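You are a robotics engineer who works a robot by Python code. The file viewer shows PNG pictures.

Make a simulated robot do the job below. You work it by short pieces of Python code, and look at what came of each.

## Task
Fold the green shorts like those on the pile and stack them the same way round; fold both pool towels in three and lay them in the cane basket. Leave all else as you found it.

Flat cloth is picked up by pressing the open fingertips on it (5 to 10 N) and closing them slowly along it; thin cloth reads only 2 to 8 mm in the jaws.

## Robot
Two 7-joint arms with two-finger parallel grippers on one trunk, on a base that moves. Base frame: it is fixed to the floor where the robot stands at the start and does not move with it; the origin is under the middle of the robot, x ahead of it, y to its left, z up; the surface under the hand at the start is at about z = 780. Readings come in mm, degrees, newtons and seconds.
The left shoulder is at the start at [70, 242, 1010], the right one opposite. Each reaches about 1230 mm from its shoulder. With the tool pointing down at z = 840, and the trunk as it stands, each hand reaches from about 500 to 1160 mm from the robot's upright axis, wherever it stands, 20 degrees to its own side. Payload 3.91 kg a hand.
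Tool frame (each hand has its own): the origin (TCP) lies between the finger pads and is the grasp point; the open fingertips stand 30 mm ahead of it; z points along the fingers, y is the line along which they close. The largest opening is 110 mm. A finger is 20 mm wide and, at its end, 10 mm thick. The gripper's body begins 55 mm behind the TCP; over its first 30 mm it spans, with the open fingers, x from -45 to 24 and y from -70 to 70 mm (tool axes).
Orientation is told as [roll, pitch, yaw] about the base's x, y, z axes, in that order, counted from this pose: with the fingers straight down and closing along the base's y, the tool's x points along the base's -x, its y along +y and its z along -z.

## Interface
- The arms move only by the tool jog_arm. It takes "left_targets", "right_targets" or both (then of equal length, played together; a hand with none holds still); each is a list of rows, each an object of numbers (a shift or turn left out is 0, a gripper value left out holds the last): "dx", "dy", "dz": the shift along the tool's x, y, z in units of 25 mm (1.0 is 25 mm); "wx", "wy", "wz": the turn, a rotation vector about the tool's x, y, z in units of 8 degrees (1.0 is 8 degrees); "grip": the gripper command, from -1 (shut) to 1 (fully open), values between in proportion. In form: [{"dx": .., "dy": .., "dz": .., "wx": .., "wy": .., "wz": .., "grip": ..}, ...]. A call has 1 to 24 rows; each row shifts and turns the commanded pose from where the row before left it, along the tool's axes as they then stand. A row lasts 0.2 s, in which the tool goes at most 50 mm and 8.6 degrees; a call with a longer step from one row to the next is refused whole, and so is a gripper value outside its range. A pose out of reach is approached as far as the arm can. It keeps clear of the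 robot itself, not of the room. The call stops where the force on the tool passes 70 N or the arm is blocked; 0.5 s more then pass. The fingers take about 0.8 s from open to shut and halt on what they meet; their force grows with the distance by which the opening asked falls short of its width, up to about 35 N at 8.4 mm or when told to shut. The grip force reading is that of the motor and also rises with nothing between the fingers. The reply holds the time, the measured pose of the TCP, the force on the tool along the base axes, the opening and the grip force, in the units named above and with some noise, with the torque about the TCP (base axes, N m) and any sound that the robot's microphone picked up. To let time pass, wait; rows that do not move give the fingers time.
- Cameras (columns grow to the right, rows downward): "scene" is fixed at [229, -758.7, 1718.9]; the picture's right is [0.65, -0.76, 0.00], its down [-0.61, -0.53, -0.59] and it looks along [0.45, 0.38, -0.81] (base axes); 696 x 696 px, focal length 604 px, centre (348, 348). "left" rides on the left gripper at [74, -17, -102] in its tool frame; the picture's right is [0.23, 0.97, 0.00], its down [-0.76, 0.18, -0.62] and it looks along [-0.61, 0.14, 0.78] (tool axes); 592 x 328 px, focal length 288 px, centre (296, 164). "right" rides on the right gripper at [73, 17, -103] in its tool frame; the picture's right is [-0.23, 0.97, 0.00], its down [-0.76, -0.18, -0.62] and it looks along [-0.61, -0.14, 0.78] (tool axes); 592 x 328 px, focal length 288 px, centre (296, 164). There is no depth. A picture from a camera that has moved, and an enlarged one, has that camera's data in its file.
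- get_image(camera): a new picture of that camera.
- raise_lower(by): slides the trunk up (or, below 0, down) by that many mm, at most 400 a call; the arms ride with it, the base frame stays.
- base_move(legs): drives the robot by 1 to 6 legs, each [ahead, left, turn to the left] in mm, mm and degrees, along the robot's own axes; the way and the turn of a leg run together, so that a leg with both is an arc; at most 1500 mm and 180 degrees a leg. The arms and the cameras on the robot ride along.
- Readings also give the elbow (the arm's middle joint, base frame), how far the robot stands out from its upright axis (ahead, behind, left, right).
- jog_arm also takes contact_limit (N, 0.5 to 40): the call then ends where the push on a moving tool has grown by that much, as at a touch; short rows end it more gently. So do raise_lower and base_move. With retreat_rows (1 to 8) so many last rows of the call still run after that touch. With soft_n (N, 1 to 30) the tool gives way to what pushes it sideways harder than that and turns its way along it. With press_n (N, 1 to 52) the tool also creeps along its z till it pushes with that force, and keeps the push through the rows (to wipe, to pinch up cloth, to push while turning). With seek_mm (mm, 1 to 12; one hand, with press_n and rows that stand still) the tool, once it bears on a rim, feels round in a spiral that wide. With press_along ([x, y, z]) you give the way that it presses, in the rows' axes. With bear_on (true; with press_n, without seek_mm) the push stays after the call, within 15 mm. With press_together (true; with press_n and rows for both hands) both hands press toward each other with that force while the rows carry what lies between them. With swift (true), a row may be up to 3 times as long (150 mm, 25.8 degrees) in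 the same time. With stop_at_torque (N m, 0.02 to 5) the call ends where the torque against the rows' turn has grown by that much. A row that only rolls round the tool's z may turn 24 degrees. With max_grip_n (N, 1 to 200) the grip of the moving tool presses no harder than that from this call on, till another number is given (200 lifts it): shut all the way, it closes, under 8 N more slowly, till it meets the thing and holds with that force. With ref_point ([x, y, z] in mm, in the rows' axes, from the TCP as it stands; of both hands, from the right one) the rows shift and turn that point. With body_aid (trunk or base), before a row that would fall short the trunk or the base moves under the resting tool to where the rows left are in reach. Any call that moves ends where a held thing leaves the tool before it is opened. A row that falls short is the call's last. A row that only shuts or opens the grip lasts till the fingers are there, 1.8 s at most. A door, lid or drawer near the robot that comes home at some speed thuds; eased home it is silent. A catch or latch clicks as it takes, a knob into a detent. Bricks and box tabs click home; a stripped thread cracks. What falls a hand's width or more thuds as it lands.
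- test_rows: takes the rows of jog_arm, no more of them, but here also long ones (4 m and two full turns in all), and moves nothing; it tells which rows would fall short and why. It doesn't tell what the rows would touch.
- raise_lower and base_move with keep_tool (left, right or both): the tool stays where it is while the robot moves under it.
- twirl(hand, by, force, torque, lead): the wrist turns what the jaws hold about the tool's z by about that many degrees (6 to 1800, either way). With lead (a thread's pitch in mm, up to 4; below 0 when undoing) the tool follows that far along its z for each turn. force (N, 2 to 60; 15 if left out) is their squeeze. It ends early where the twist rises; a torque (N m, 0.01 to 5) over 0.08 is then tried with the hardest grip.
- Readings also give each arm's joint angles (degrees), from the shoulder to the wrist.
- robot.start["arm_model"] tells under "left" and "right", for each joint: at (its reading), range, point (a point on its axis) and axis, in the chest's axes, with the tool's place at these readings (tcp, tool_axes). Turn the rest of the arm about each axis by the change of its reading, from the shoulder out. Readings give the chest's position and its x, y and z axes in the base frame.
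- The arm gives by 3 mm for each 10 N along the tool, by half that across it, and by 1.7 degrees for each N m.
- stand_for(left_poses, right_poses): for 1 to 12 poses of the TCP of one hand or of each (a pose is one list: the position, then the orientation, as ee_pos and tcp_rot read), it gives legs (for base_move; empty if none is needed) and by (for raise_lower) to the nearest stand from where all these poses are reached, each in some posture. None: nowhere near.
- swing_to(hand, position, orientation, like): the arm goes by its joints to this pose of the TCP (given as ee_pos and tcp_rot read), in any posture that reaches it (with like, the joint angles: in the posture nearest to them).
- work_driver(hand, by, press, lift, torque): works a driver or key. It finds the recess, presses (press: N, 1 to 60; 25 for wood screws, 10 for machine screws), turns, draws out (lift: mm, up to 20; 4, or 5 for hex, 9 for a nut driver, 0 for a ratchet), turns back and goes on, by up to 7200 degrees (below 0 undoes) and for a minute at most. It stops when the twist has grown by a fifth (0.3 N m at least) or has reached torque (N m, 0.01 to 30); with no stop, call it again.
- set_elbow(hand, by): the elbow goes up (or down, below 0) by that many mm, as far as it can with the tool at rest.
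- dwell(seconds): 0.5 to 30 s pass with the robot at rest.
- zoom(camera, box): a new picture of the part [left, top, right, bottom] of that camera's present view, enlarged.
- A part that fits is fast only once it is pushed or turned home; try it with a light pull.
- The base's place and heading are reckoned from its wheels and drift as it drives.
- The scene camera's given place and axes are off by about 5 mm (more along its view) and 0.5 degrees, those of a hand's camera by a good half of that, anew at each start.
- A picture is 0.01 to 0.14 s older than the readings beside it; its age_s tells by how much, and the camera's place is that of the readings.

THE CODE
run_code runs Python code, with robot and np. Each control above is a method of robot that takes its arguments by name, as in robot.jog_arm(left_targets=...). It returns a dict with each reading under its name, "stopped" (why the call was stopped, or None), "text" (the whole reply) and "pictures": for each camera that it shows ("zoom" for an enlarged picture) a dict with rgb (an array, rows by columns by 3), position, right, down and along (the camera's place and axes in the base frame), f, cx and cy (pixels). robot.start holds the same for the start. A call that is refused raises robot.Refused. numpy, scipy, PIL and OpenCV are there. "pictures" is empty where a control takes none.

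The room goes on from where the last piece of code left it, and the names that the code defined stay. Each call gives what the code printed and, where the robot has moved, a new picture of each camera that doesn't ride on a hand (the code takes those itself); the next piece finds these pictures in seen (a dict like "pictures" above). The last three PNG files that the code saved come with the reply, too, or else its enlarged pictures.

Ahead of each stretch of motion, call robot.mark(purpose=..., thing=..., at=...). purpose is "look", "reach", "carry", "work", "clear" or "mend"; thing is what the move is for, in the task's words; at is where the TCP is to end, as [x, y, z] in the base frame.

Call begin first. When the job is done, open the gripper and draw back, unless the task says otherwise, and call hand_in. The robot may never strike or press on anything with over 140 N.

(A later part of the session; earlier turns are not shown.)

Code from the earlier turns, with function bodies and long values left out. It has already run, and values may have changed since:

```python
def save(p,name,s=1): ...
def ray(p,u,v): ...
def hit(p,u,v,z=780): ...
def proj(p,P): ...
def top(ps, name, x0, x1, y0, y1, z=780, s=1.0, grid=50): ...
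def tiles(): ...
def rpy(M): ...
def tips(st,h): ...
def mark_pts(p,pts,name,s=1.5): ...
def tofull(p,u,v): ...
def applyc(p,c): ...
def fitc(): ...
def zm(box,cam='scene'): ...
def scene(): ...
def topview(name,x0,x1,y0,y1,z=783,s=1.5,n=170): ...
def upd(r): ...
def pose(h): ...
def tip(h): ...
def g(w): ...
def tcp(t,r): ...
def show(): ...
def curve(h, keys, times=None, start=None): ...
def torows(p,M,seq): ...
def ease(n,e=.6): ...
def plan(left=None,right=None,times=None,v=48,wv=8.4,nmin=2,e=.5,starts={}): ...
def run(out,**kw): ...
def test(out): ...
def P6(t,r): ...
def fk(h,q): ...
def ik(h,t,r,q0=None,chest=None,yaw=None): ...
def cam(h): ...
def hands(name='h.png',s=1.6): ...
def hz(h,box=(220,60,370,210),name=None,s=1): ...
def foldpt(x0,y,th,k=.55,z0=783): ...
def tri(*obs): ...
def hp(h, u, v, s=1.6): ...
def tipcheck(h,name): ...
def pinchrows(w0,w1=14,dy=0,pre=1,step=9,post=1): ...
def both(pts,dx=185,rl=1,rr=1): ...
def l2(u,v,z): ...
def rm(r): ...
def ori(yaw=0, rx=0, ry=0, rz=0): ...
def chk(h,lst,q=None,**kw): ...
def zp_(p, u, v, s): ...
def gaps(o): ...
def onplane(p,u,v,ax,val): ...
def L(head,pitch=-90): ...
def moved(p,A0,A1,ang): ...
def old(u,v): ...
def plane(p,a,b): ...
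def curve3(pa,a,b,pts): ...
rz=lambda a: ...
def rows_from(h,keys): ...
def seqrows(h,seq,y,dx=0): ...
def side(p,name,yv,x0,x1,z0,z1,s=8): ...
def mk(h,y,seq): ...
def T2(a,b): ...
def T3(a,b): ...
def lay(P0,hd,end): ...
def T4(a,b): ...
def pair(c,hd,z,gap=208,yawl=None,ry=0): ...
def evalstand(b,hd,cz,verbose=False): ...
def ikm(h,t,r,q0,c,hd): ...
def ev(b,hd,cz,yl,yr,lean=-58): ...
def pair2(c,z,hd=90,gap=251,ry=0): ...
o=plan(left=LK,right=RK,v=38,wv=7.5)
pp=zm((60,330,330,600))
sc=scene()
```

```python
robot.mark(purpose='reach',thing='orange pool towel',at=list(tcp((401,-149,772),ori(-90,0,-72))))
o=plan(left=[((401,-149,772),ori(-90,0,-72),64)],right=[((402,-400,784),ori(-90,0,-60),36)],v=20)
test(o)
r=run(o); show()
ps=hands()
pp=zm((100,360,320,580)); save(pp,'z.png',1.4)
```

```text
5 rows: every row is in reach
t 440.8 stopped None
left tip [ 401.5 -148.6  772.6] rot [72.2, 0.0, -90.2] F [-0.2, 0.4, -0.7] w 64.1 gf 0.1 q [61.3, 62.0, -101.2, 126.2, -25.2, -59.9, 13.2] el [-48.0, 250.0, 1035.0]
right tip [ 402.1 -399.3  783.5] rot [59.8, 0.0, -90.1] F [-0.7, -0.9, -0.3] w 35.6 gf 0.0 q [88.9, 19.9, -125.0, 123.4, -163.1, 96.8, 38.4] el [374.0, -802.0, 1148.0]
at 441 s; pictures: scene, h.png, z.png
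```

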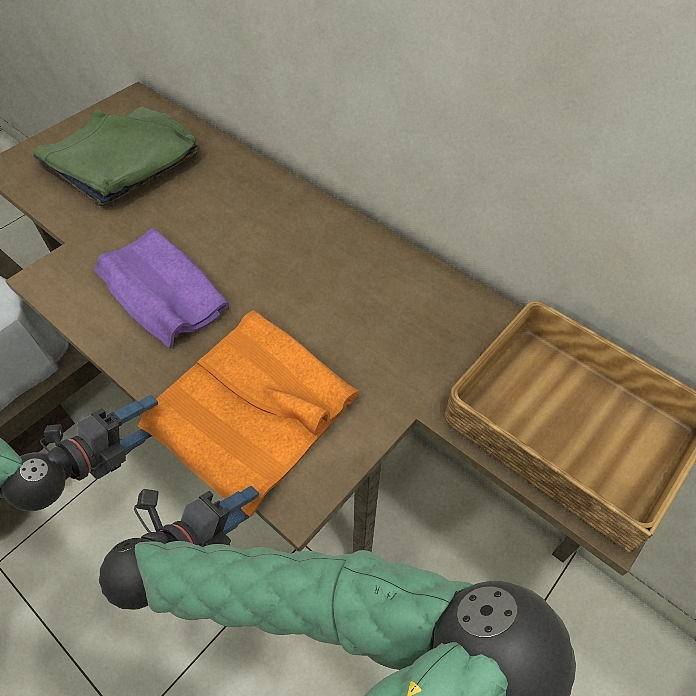

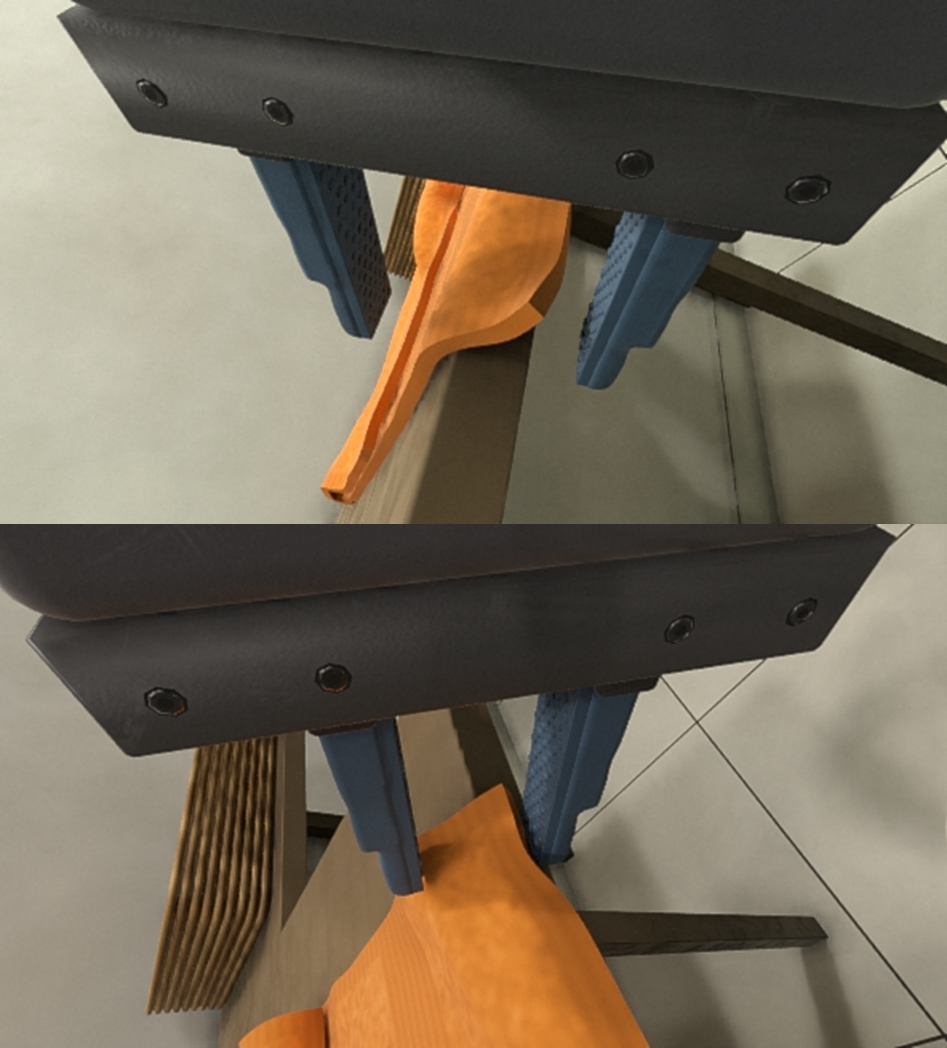

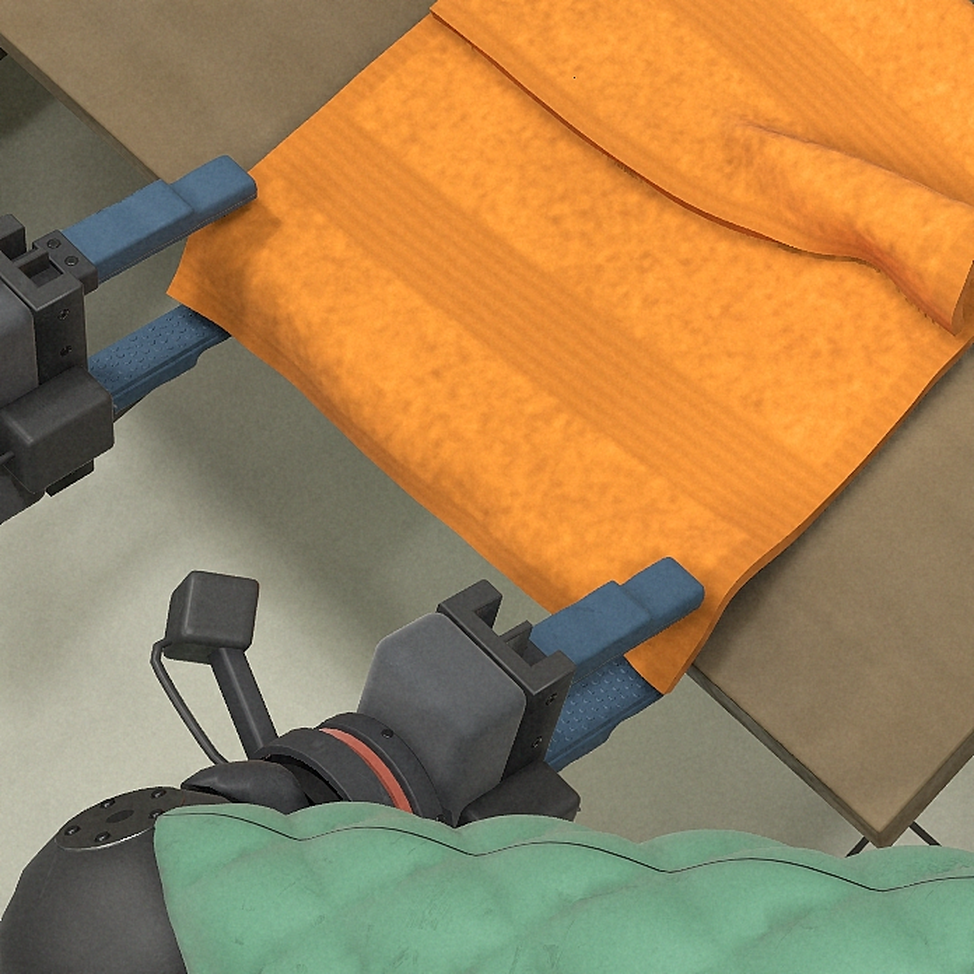

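```python
robot.mark(purpose='reach',thing='orange pool towel',at=list(tcp((392,-149,790),ori(-90,0,-72))))
L=seqrows('left',[(399,776,-72,52),(397,781,-72,38),(394,786,-72,24),(392,789,-72,10),(392,790,-72,0),(392,790,-72,0),(392,790,-72,0)],-149)
R=seqrows('right',[(401,785,-60,36),(400,786,-60,30),(397,787,-60,20),(395,787,-60,10),(394,788,-60,0),(394,788,-60,0),(394,788,-60,0)],-400)
r=upd(robot.jog_arm(left_targets=L,right_targets=R)); show()
ps=hands()
pp=zm((100,360,320,580)); save(pp,'z.png',1.4)
```

```text
t 443.0 stopped None
left tip [ 391.6 -148.4  789. ] rot [71.7, 0.1, -89.8] F [-0.1, 0.2, -1.1] w 3.6 gf 11.8 q [62.0, 63.2, -100.7, 128.6, -23.0, -61.0, 11.4] el [-55.0, 255.0, 1042.0]
right tip [ 393.9 -401.4  787.6] rot [60.4, -0.2, -90.0] F [-0.6, -1.0, -0.4] w 2.5 gf 35.0 q [89.4, 19.5, -125.5, 124.5, -163.1, 98.1, 38.9] el [375.0, -799.0, 1151.0]
at 443 s; pictures: scene, h.png, z.png
```

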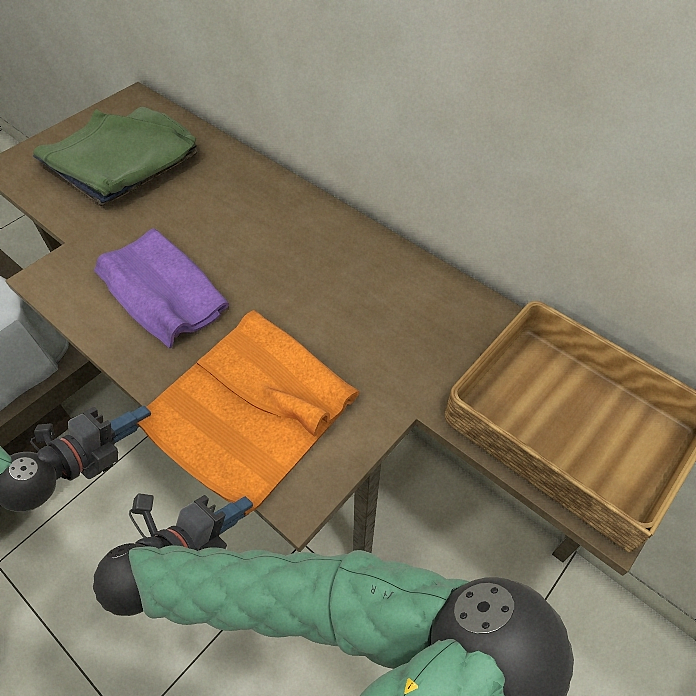

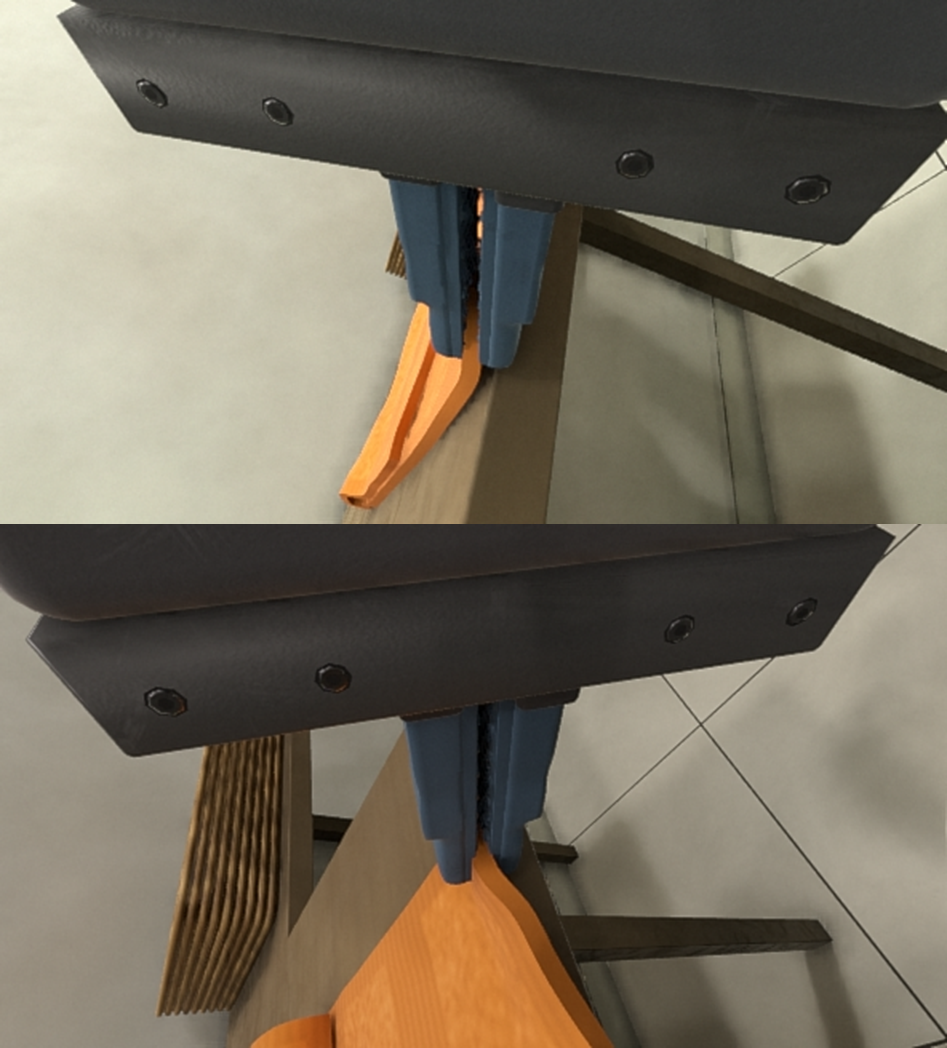

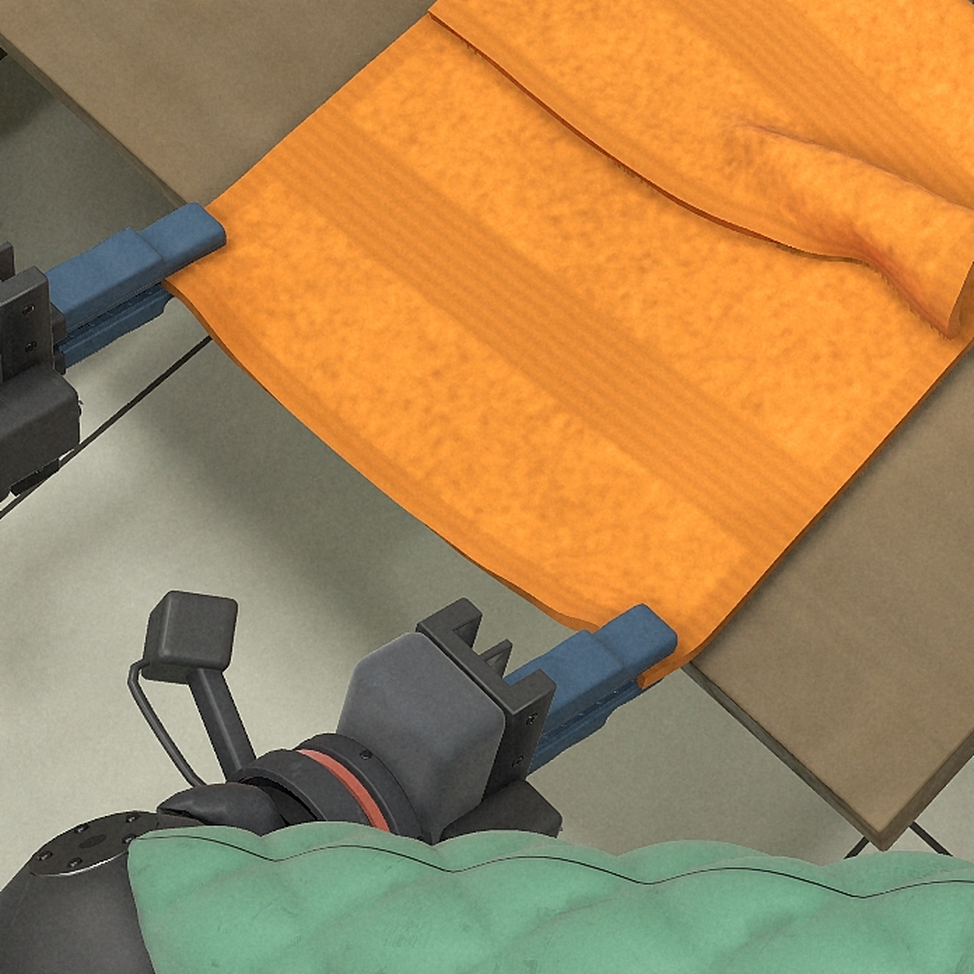

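```python
yl,yr=-148,-400
o=plan(left=[((402,yl,900),ori(-90,0,-55)),((392,yl,1060),ori(-90,0,-32)),((366,yl,1222),ori(-90,0,-15))],
       right=[((402,yr,900),ori(-90,0,-48)),((392,yr,1060),ori(-90,0,-30)),((366,yr,1222),ori(-90,0,-15))],v=40)
test(o);gaps(o)
```

```text
15 rows: every row is in reach
[253. 253. 252. 252. 252. 252. 252. 252. 252. 252. 252. 252. 252. 252.
 252.]
at 443 s; pictures: scene
```

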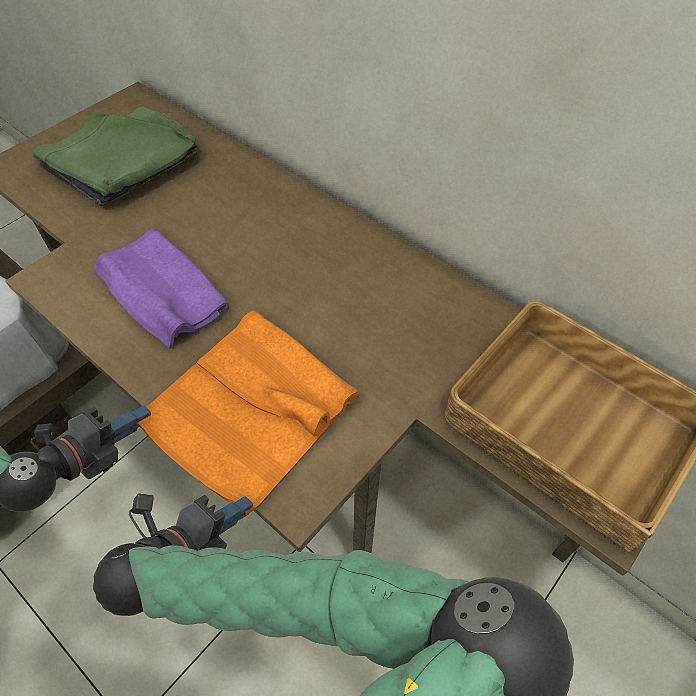

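```python
robot.mark(purpose='work',thing='orange pool towel',at=list(tcp((366,yl,1222),ori(-90,0,-15))))
r=run(o); show()
ps=hands()
```

```text
t 447.2 stopped None
left tip [ 364.9 -150.2 1222.4] rot [15.3, 0.0, -90.2] F [-0.1, 0.2, -1.4] w 3.6 gf 11.7 q [111.3, 57.4, -84.5, 119.5, 98.7, -95.6, -35.1] el [7.0, 232.0, 1304.0]
right tip [ 367.4 -400.3 1222.5] rot [15.2, 0.1, -90.0] F [-0.3, -0.1, -0.6] w 2.5 gf 34.9 q [115.9, 30.9, -88.5, 116.3, -79.1, 94.0, 3.6] el [304.0, -904.0, 1396.0]
at 448 s; pictures: scene, h.png
```

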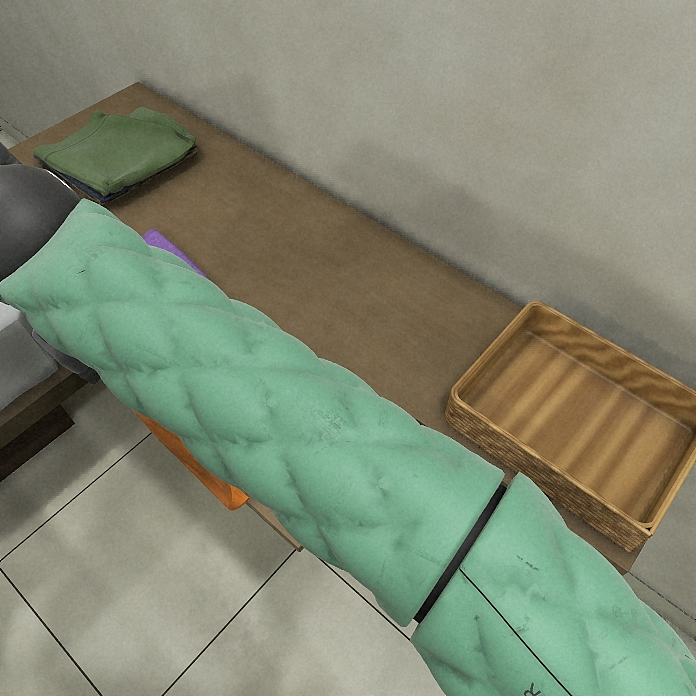

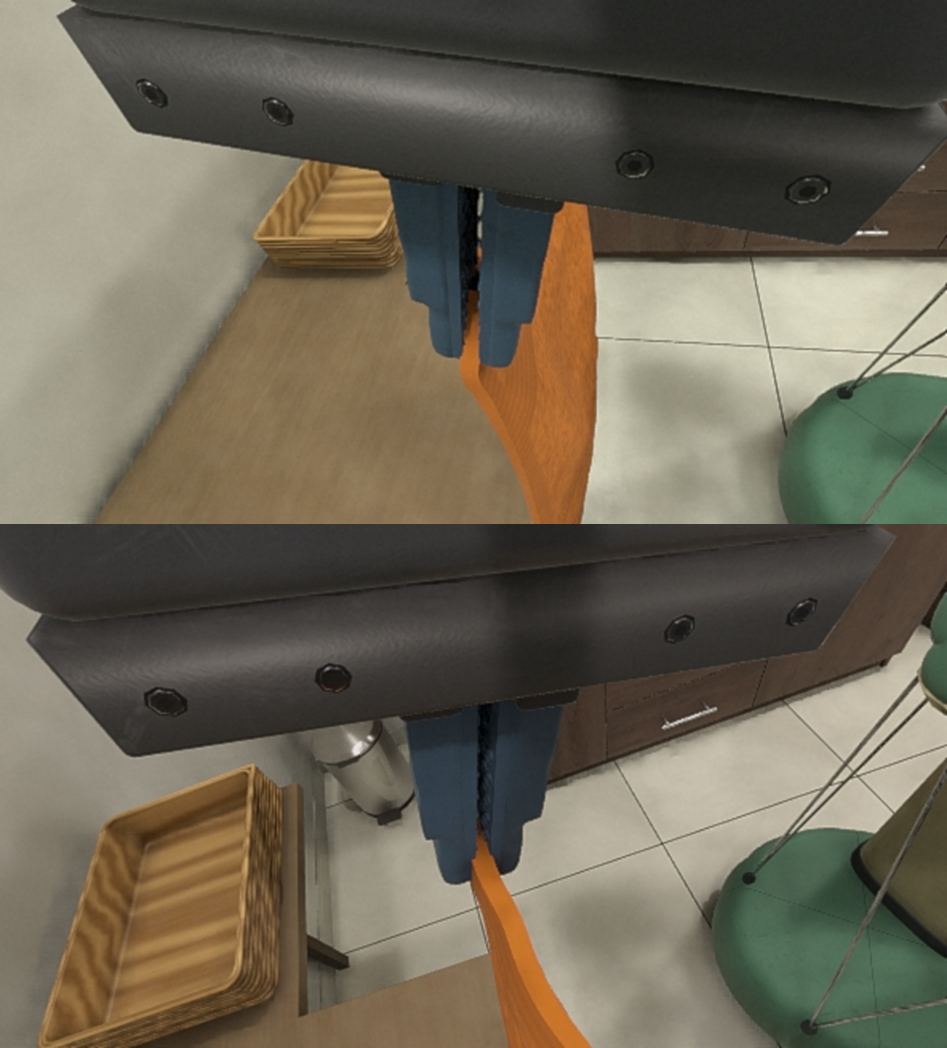

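```python
pp=zm((110,380,290,560)); save(pp,'z.png',1.4)
sc=scene()
for P in [(366,-135,777),(366,-412,777),(396,-135,780),(396,-412,780)]: print(P,(proj(pp,np.array(P,float))*1.4).round())
```

```text
(366, -135, 777) [129. 231.]
(366, -412, 777) [718. 781.]
(396, -135, 780) [200. 165.]
(396, -412, 780) [790. 702.]
at 449 s; pictures: z.png
```

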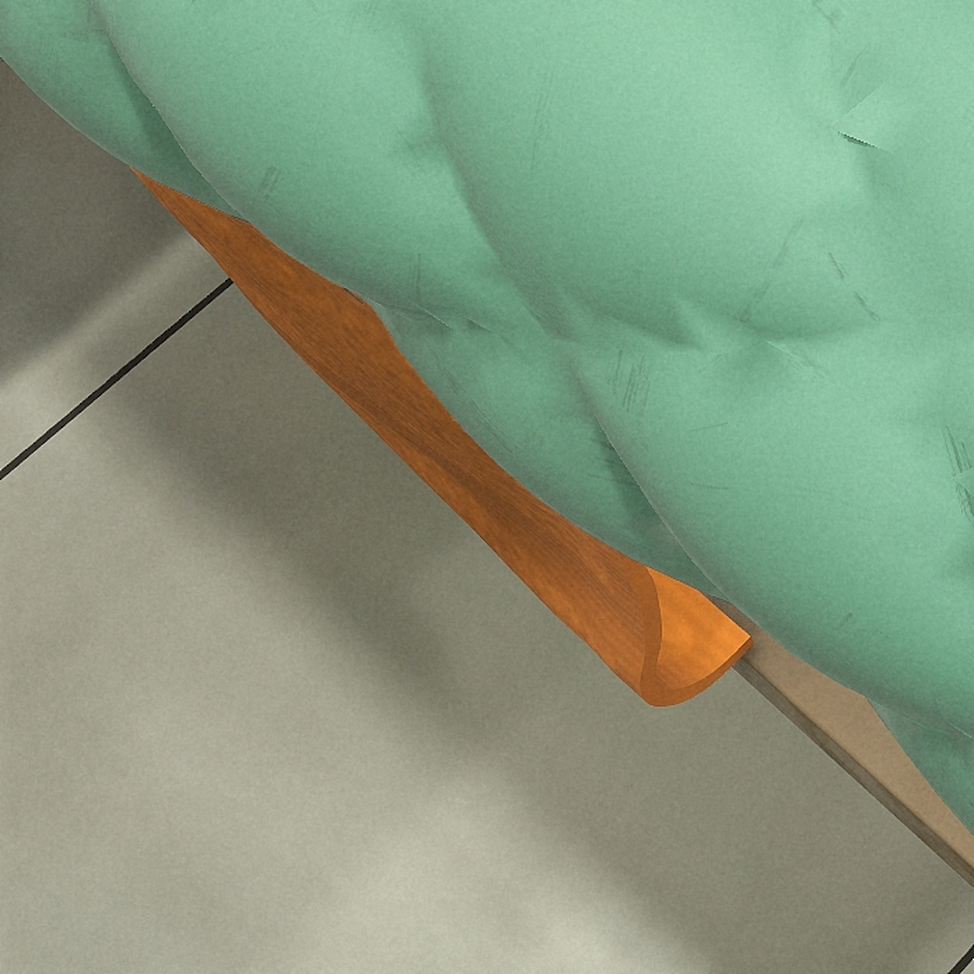

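```python
print(hit(pp,750/1.4,638/1.4,785), onplane(pp,650/1.4,700/1.4,1,-400))
o=plan(left=[((335,yl,1236),ori(-90,0,-15)),((325,yl,1215),ori(-90,0,-15)),((345,yl,1180),ori(-90,0,-15))],
       right=[((335,yr,1236),ori(-90,0,-15)),((325,yr,1215),ori(-90,0,-15)),((345,yr,1180),ori(-90,0,-15))],v=17)
test(o)
robot.mark(purpose='work',thing='orange pool towel',at=list(tcp((345,yl,1180),ori(-90,0,-15))))
r=run(o); show()
pp=zm((80,380,290,590)); save(pp,'z.png',1.4)
ps=hands()
```

```text
[ 400.91228155 -390.61645568  785.        ] [ 361.61154268 -400.          829.54819949]
8 rows: every row is in reach
t 450.8 stopped None
left tip [ 344.9 -148.1 1179.9] rot [14.7, 0.0, -89.8] F [0.0, 0.6, -1.0] w 3.6 gf 11.5 q [109.2, 59.8, -85.9, 123.8, 96.8, -93.5, -33.1] el [-8.0, 244.0, 1287.0]
right tip [ 343.9 -400.5 1180.2] rot [14.6, 0.2, -90.0] F [-0.4, 0.1, -0.3] w 2.5 gf 34.6 q [114.0, 31.1, -89.9, 120.7, -80.9, 91.9, 7.5] el [310.0, -904.0, 1381.0]
at 453 s; pictures: scene, z.png, h.png
```

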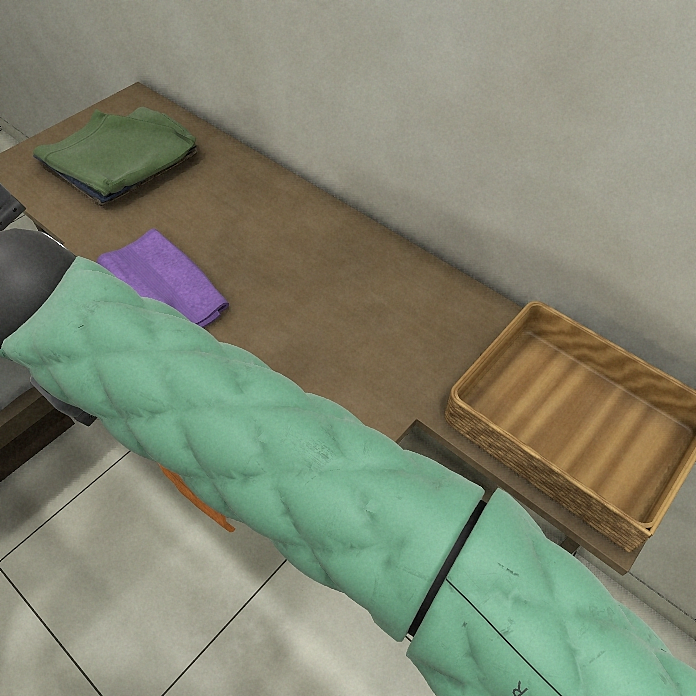

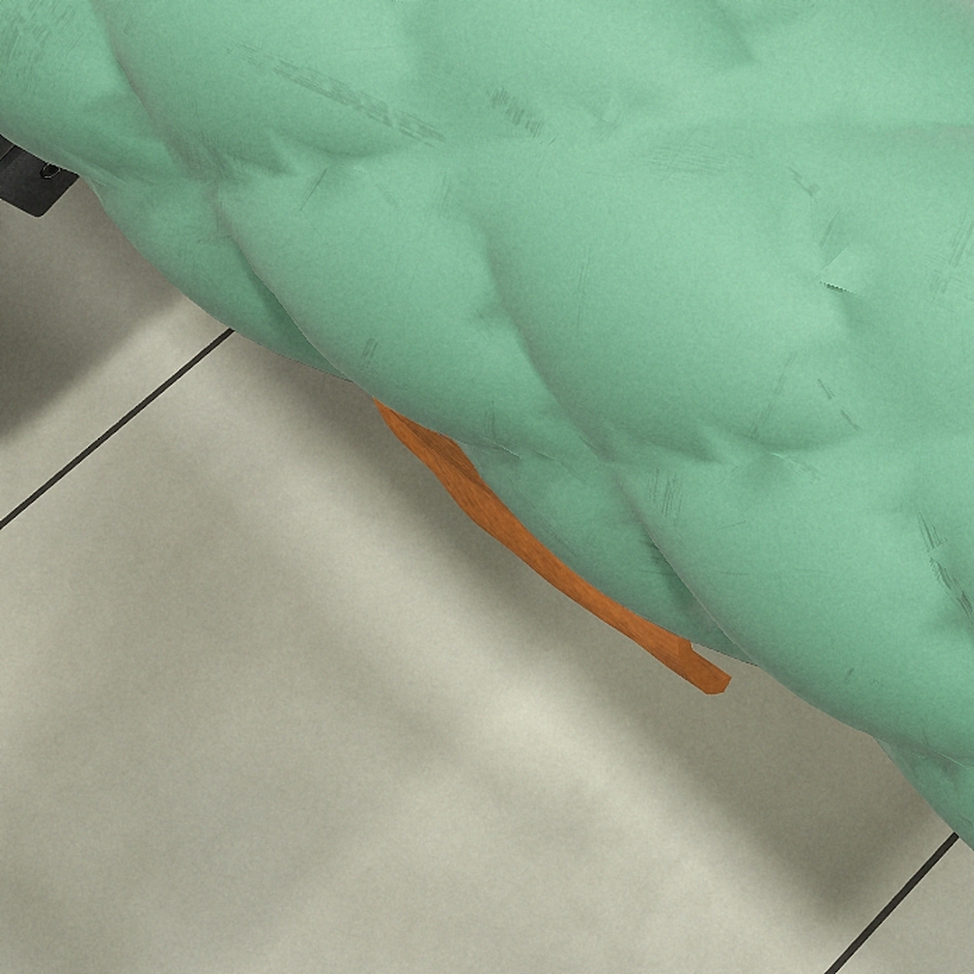

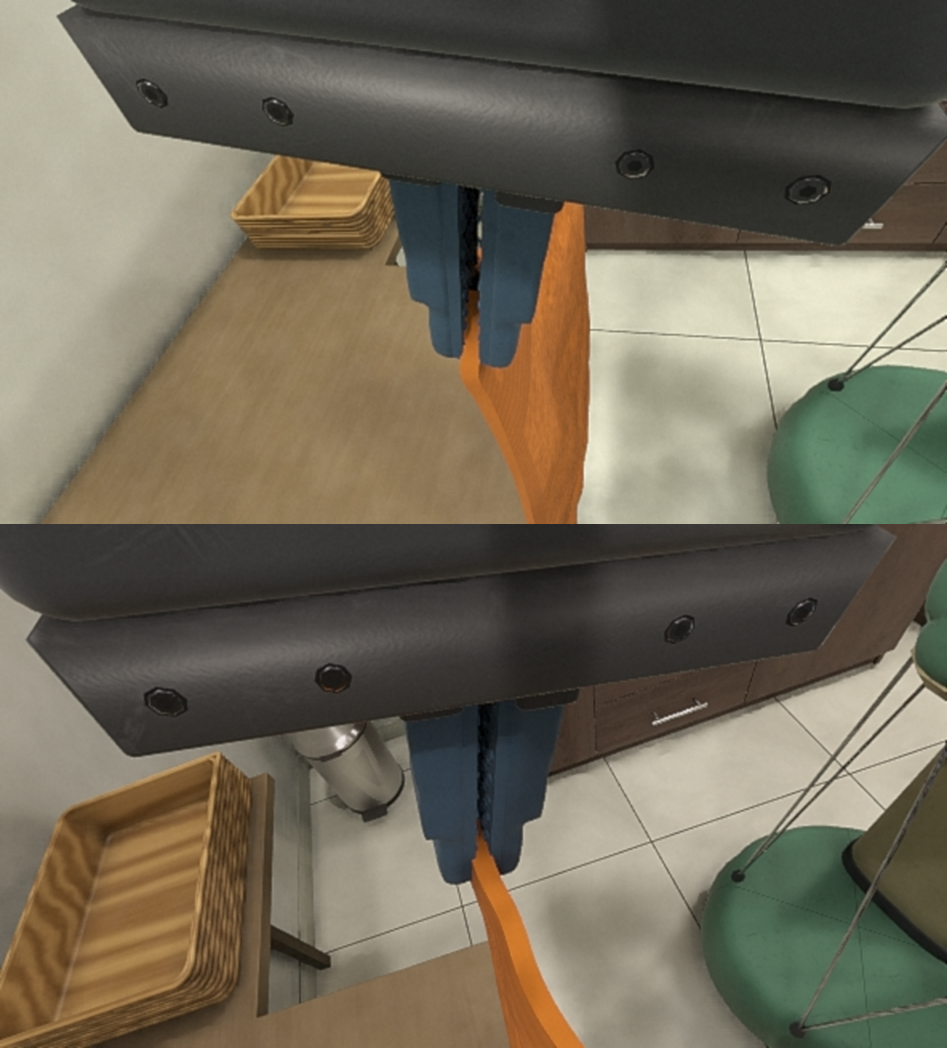

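```python
for y in (-405,-412,-418): print(onplane(pp,722/1.4,686/1.4,1,y).round())
def cat(s0,a,d):
    s=s0-d;h=np.sqrt(s*s+a*a)-a;return 396+d+a*np.arccosh(1+h/a),783+h
for d in (0,100,200,260,300,350): print(d,np.round(cat(415,35,d)))
pts=[(400,1180,-15),(505,1160,-15),(600,1065,-15),(690,965,-15),(790,850,-15)]
o=plan(left=[((x,yl,z),ori(-90,0,a)) for x,z,a in pts],right=[((x,yr,z),ori(-90,0,a)) for x,z,a in pts],v=32)
test(o)
```

```text
[ 356. -405.  769.]
[ 353. -412.  788.]
[ 351. -418.  804.]
0 [ 507. 1164.]
100 [ 597. 1065.]
200 [684. 966.]
260 [733. 907.]
300 [763. 868.]
350 [794. 822.]
26 rows: every row is in reach
at 454 s; pictures: scene
```

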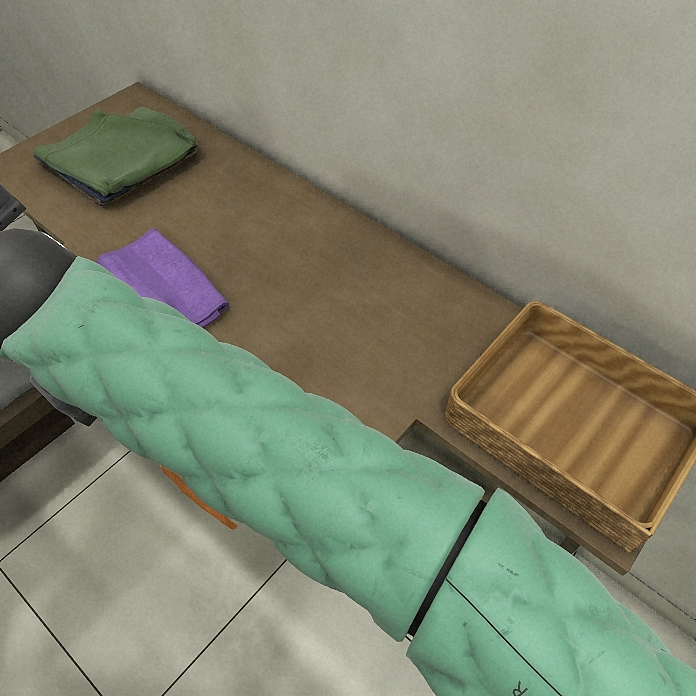

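```python
pts=[(385,1166,-15),(490,1148,-15),(595,1058,-15),(688,960,-15),(778,858,-15)]
o=plan(left=[((x,yl,z),ori(-90,0,a)) for x,z,a in pts],right=[((x,yr,z),ori(-90,0,a)) for x,z,a in pts],v=34)
test(o)
robot.mark(purpose='work',thing='orange pool towel',at=list(tcp((778,yl,858),ori(-90,0,-15))))
r=run(o); show()
sc=scene();top(sc,'t.png',300,900,-600,250,z=785,s=1.2)
ps=hands()
```

```text
23 rows: every row is in reach
t 459.4 stopped None
left tip [ 778.5 -147.2  859.4] rot [15.1, 0.1, -90.2] F [-0.2, 0.4, -1.2] w 3.6 gf 11.6 q [85.9, 25.3, -93.7, 58.2, 82.4, -69.2, -63.5] el [242.0, 25.0, 1143.0]
right tip [ 779.  -399.7  859.2] rot [15.2, -0.1, -89.9] F [-0.4, 0.0, -0.5] w 2.5 gf 34.6 q [89.2, 17.1, -100.7, 62.0, -98.8, 70.7, -34.1] el [379.0, -770.0, 1168.0]
at 460 s; pictures: scene, t.png, h.png
```

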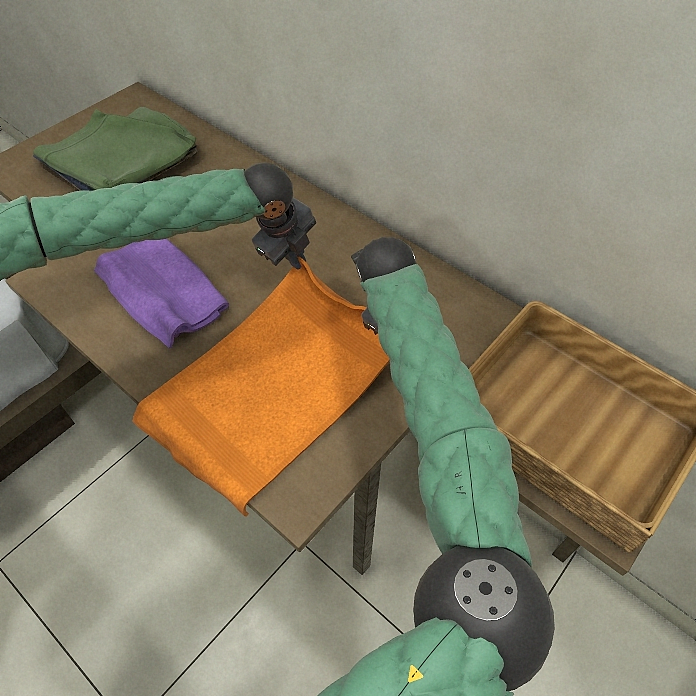

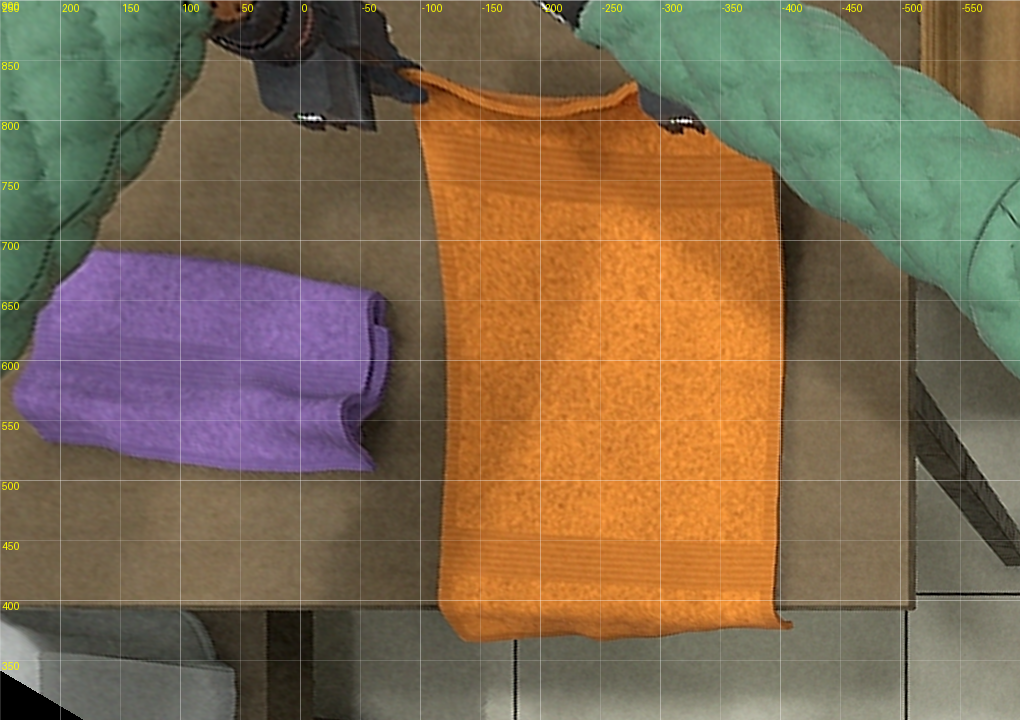

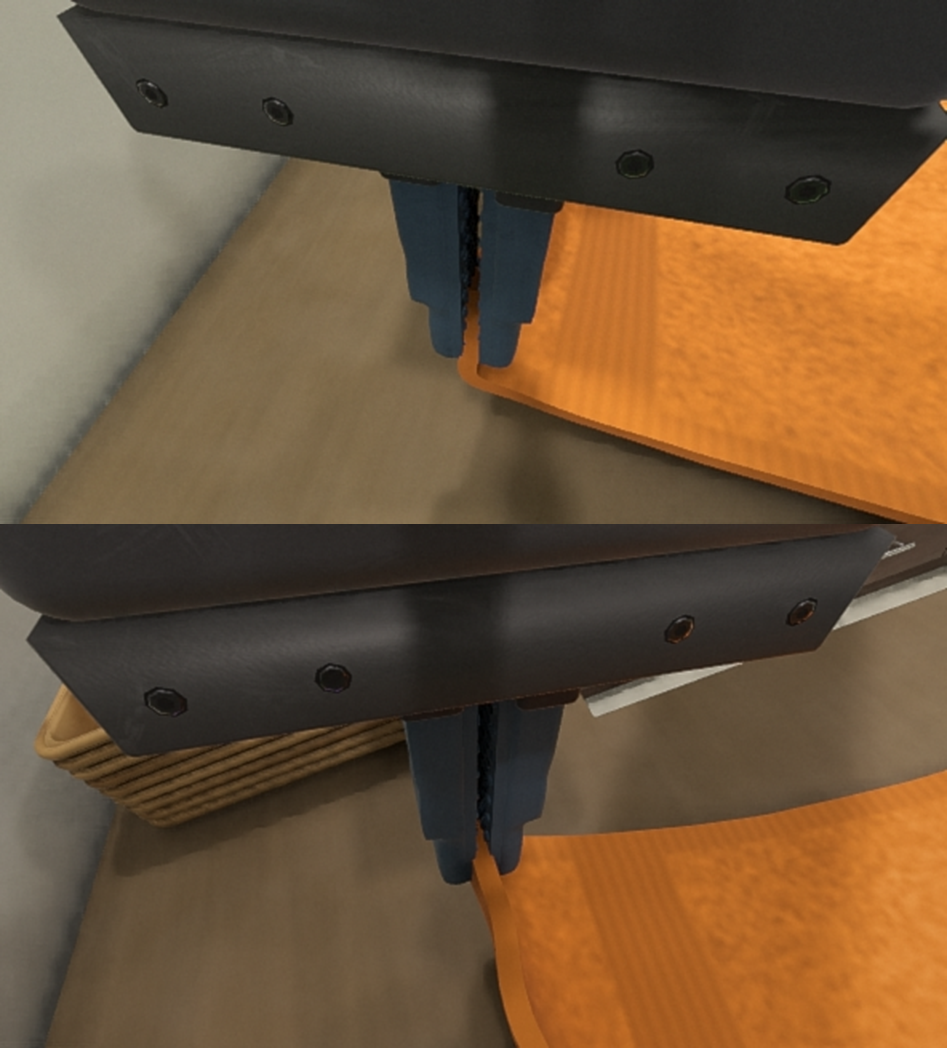

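```python
o=plan(left=[((789,yl+13,856),ori(-90,0,-15))],right=[((798,yr+13,856),ori(-90,0,-15))],v=12)
robot.mark(purpose='work',thing='orange pool towel',at=list(tcp((798,yr+13,856),ori(-90,0,-15))))
r=run(o); show()
pp=zm((110,230,440,560));top(pp,'t.png',330,880,-500,0,z=785,s=1.8)
```

```text
t 461.6 stopped None
left tip [ 789.4 -134.2  855.6] rot [15.1, 0.1, -89.7] F [-0.4, 0.3, -0.8] w 3.6 gf 12.1 q [85.6, 24.4, -94.0, 54.8, 83.3, -68.5, -65.5] el [246.0, 18.0, 1144.0]
right tip [ 798.1 -386.2  854.6] rot [15.1, -0.1, -90.0] F [-0.3, -0.1, -0.4] w 2.5 gf 34.6 q [88.3, 14.0, -100.3, 56.0, -98.1, 70.3, -37.0] el [381.0, -741.0, 1162.0]
at 462 s; pictures: scene, t.png
```

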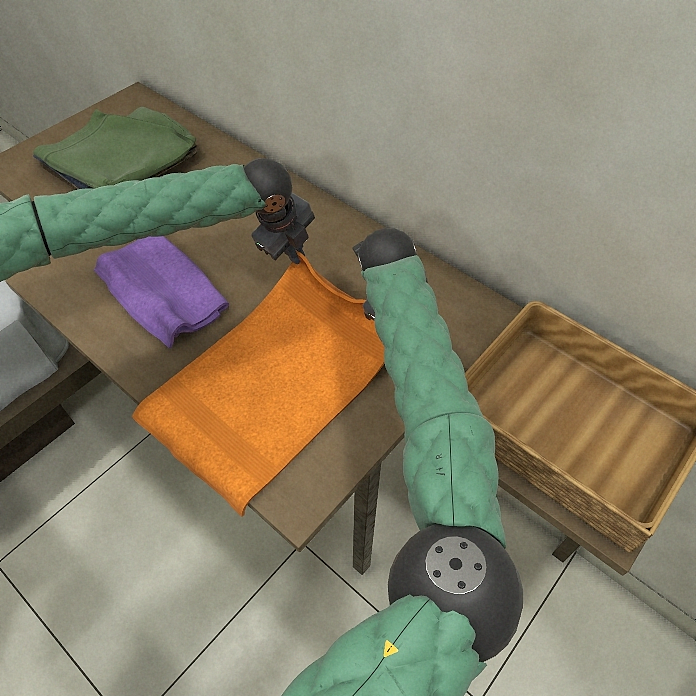

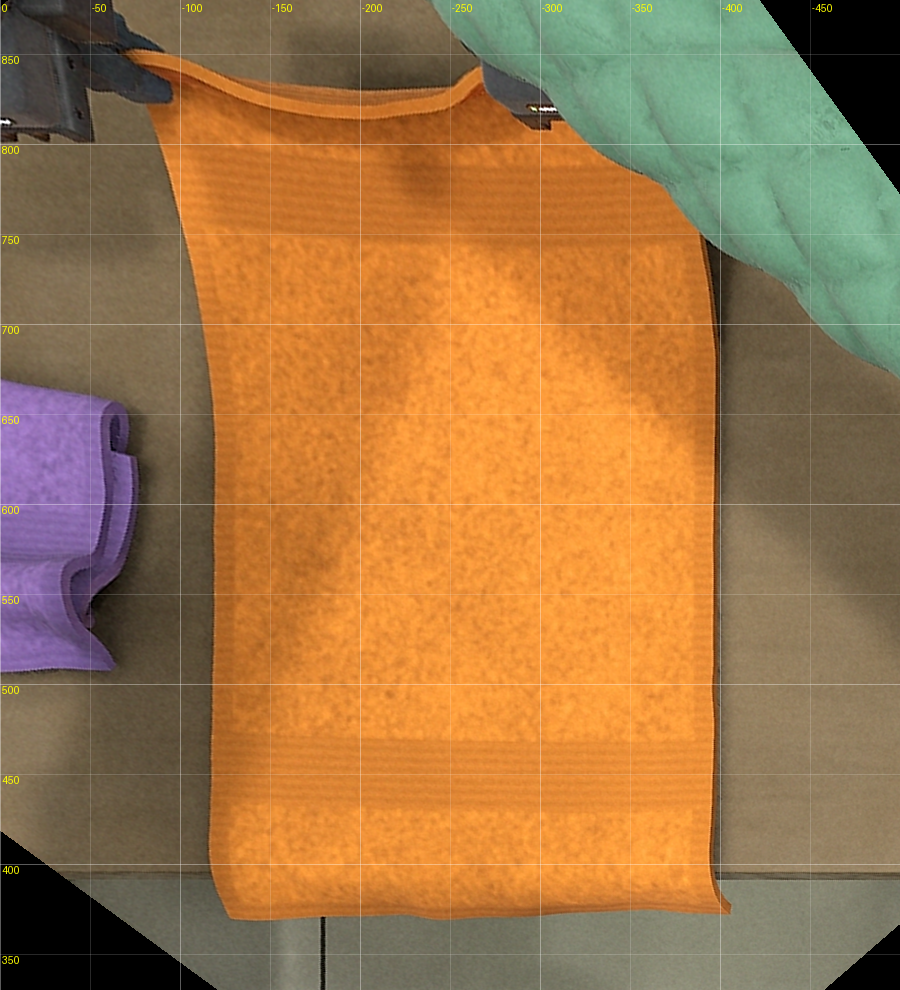

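```python
yl,yr=-132.5,-384
pts=[(745,882,-18),(685,888,-24),(625,858,-33),(585,822,-41),(563,803,-45)]
o=plan(left=[((x+(-3,0,3,5,6)[i],yl,z),ori(-90,0,a)) for i,(x,z,a) in enumerate(pts)],right=[((x-(-3,0,3,5,6)[i],yr,z),ori(-90,0,a)) for i,(x,z,a) in enumerate(pts)],v=26)
test(o)
robot.mark(purpose='work',thing='orange pool towel',at=list(tcp((557,yr,803),ori(-90,0,-45))))
r=run(o); show()
pp=zm((110,230,440,560));top(pp,'t.png',330,880,-500,0,z=790,s=1.8)
ps=hands()
```

```text
15 rows: every row is in reach
t 465.3 stopped None
left tip [ 569.2 -132.2  803.9] rot [45.2, -0.1, -90.2] F [0.1, 0.3, -0.1] w 3.6 gf 11.3 q [77.0, 52.1, -97.3, 107.5, 32.8, -51.6, -20.0] el [63.0, 208.0, 1097.0]
right tip [ 556.6 -383.7  804.8] rot [44.7, -0.1, -89.8] F [-0.6, -0.5, -0.1] w 2.5 gf 34.6 q [89.2, 25.2, -113.1, 106.8, -145.1, 75.3, 17.0] el [366.0, -848.0, 1162.0]
at 465 s; pictures: scene, t.png, h.png
```

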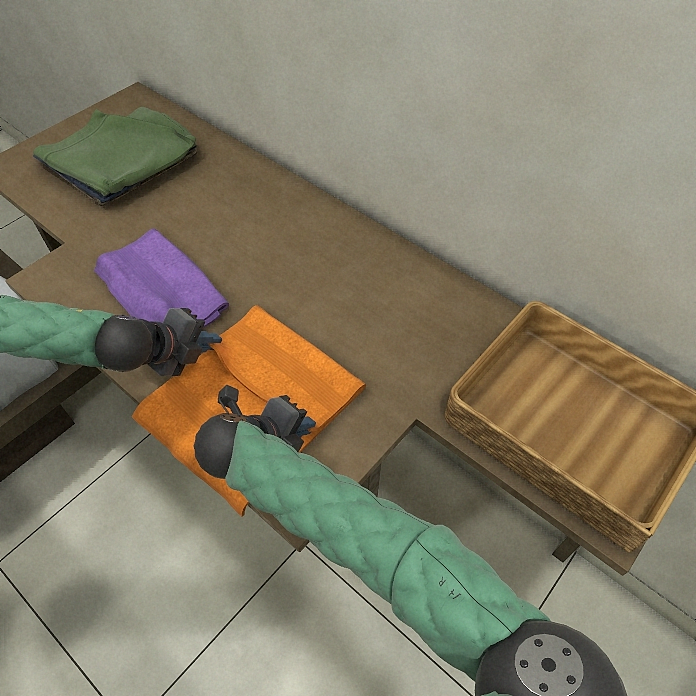

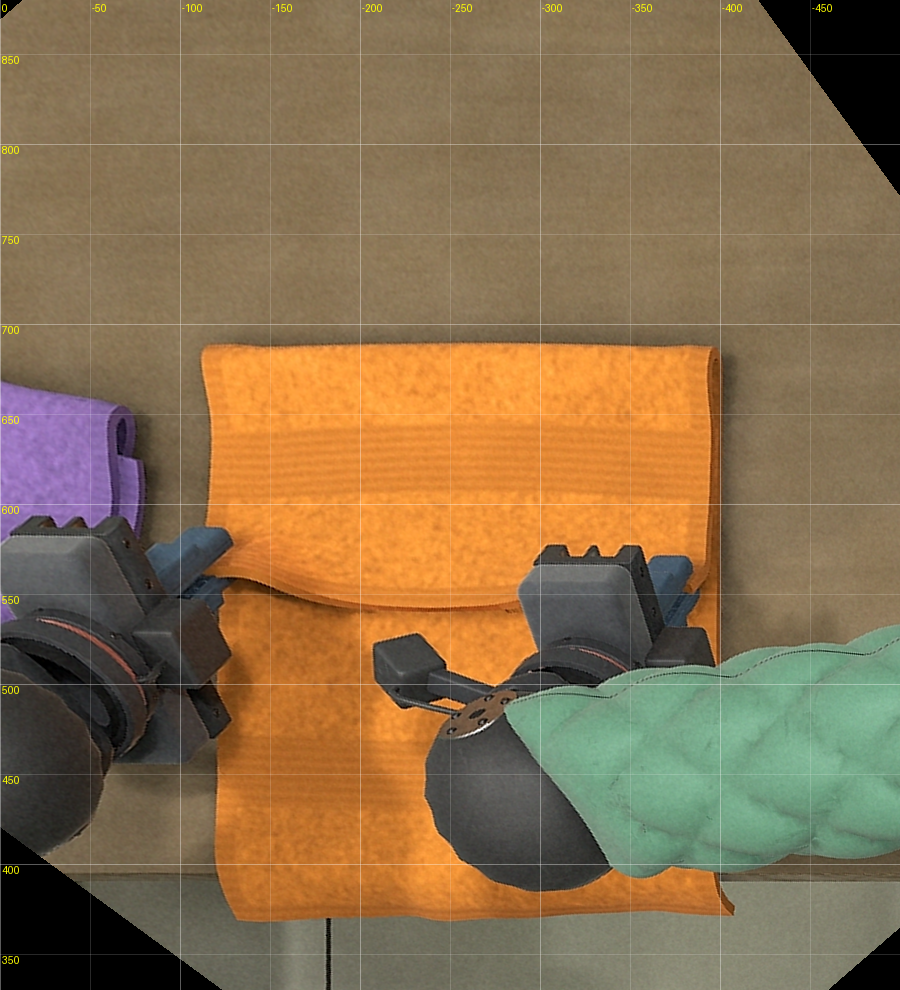

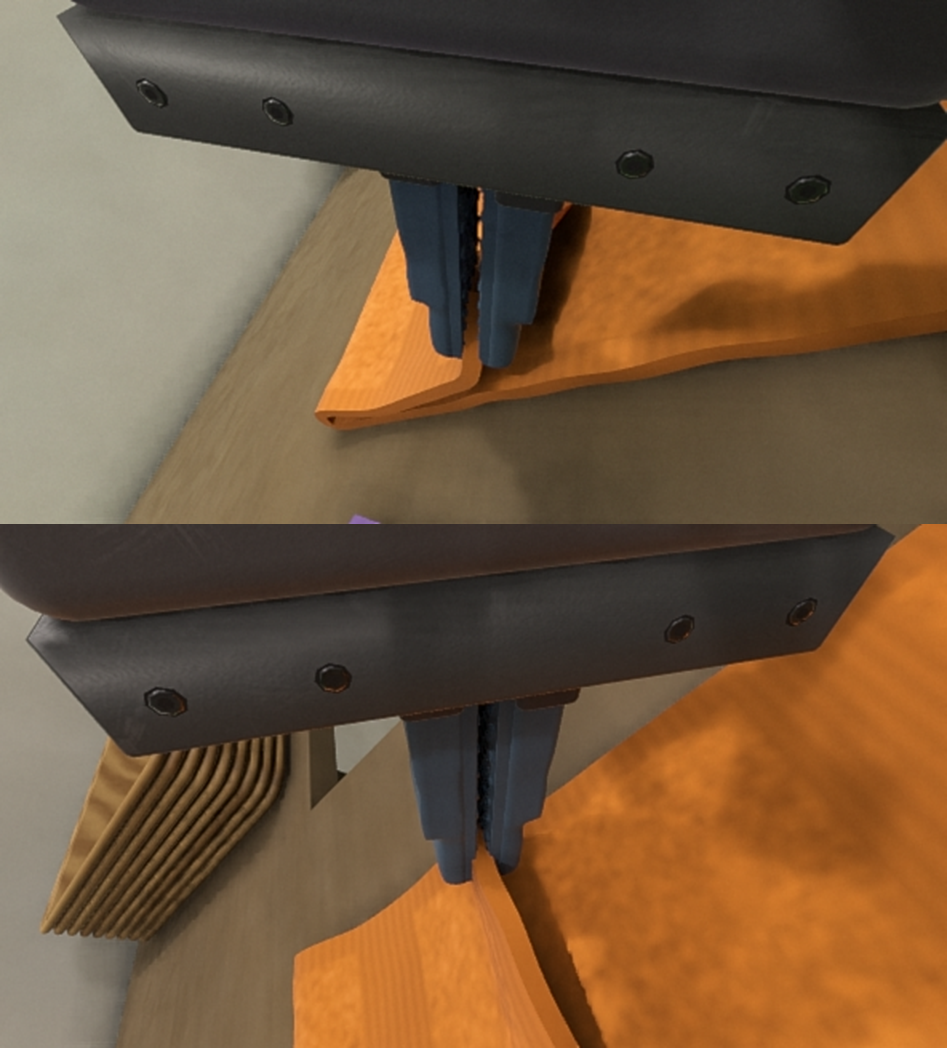

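```python
robot.mark(purpose='clear',thing='orange pool towel',at=list(tcp((515,yr,815),ori(-90,0,-47))))
def pth(y,x0,lean):
    return [((x0-22,y,808),ori(-90,0,-45),21),((x0-60,y,820),ori(-90,0,-47),24),((430,y,835),ori(-90,0,-53),36),((362,y,818),ori(-90,0,lean+2),48),((345,y,783),ori(-90,0,lean),52)]
o=plan(left=pth(-132,569,-62),right=pth(-382,557,-58),v=32)
o={h:[{'grip':g(21)},{}]+rs for h,rs in o.items()}
test(o)
for h in o: print([round(55*(r.get('grip',0)+1)) for r in o[h]])
for a in (20,35,45):
    print(a,robot.stand_for(left_poses=[list(tcp((660,-132,812),ori(-90,0,a)))+list(rpy(ori(-90,0,a)))],right_poses=[list(tcp((660,-382,812),ori(-90,0,a)))+list(rpy(ori(-90,0,a)))])['text'])
```

```text
13 rows: every row is in reach
[21, 55, 21, 24, 24, 36, 36, 36, 48, 48, 52, 52, 52]
[21, 55, 21, 24, 24, 36, 36, 48, 48, 48, 52, 52, 52]
20 legs: [[150.0, 0.0, 0.0]]
by: 0.0
35 legs: [[225.0, 0.0, 0.0]]
by: 0.0
45 legs: [[225.0, 0.0, 0.0]]
by: -100.0
at 465 s; pictures: scene
```

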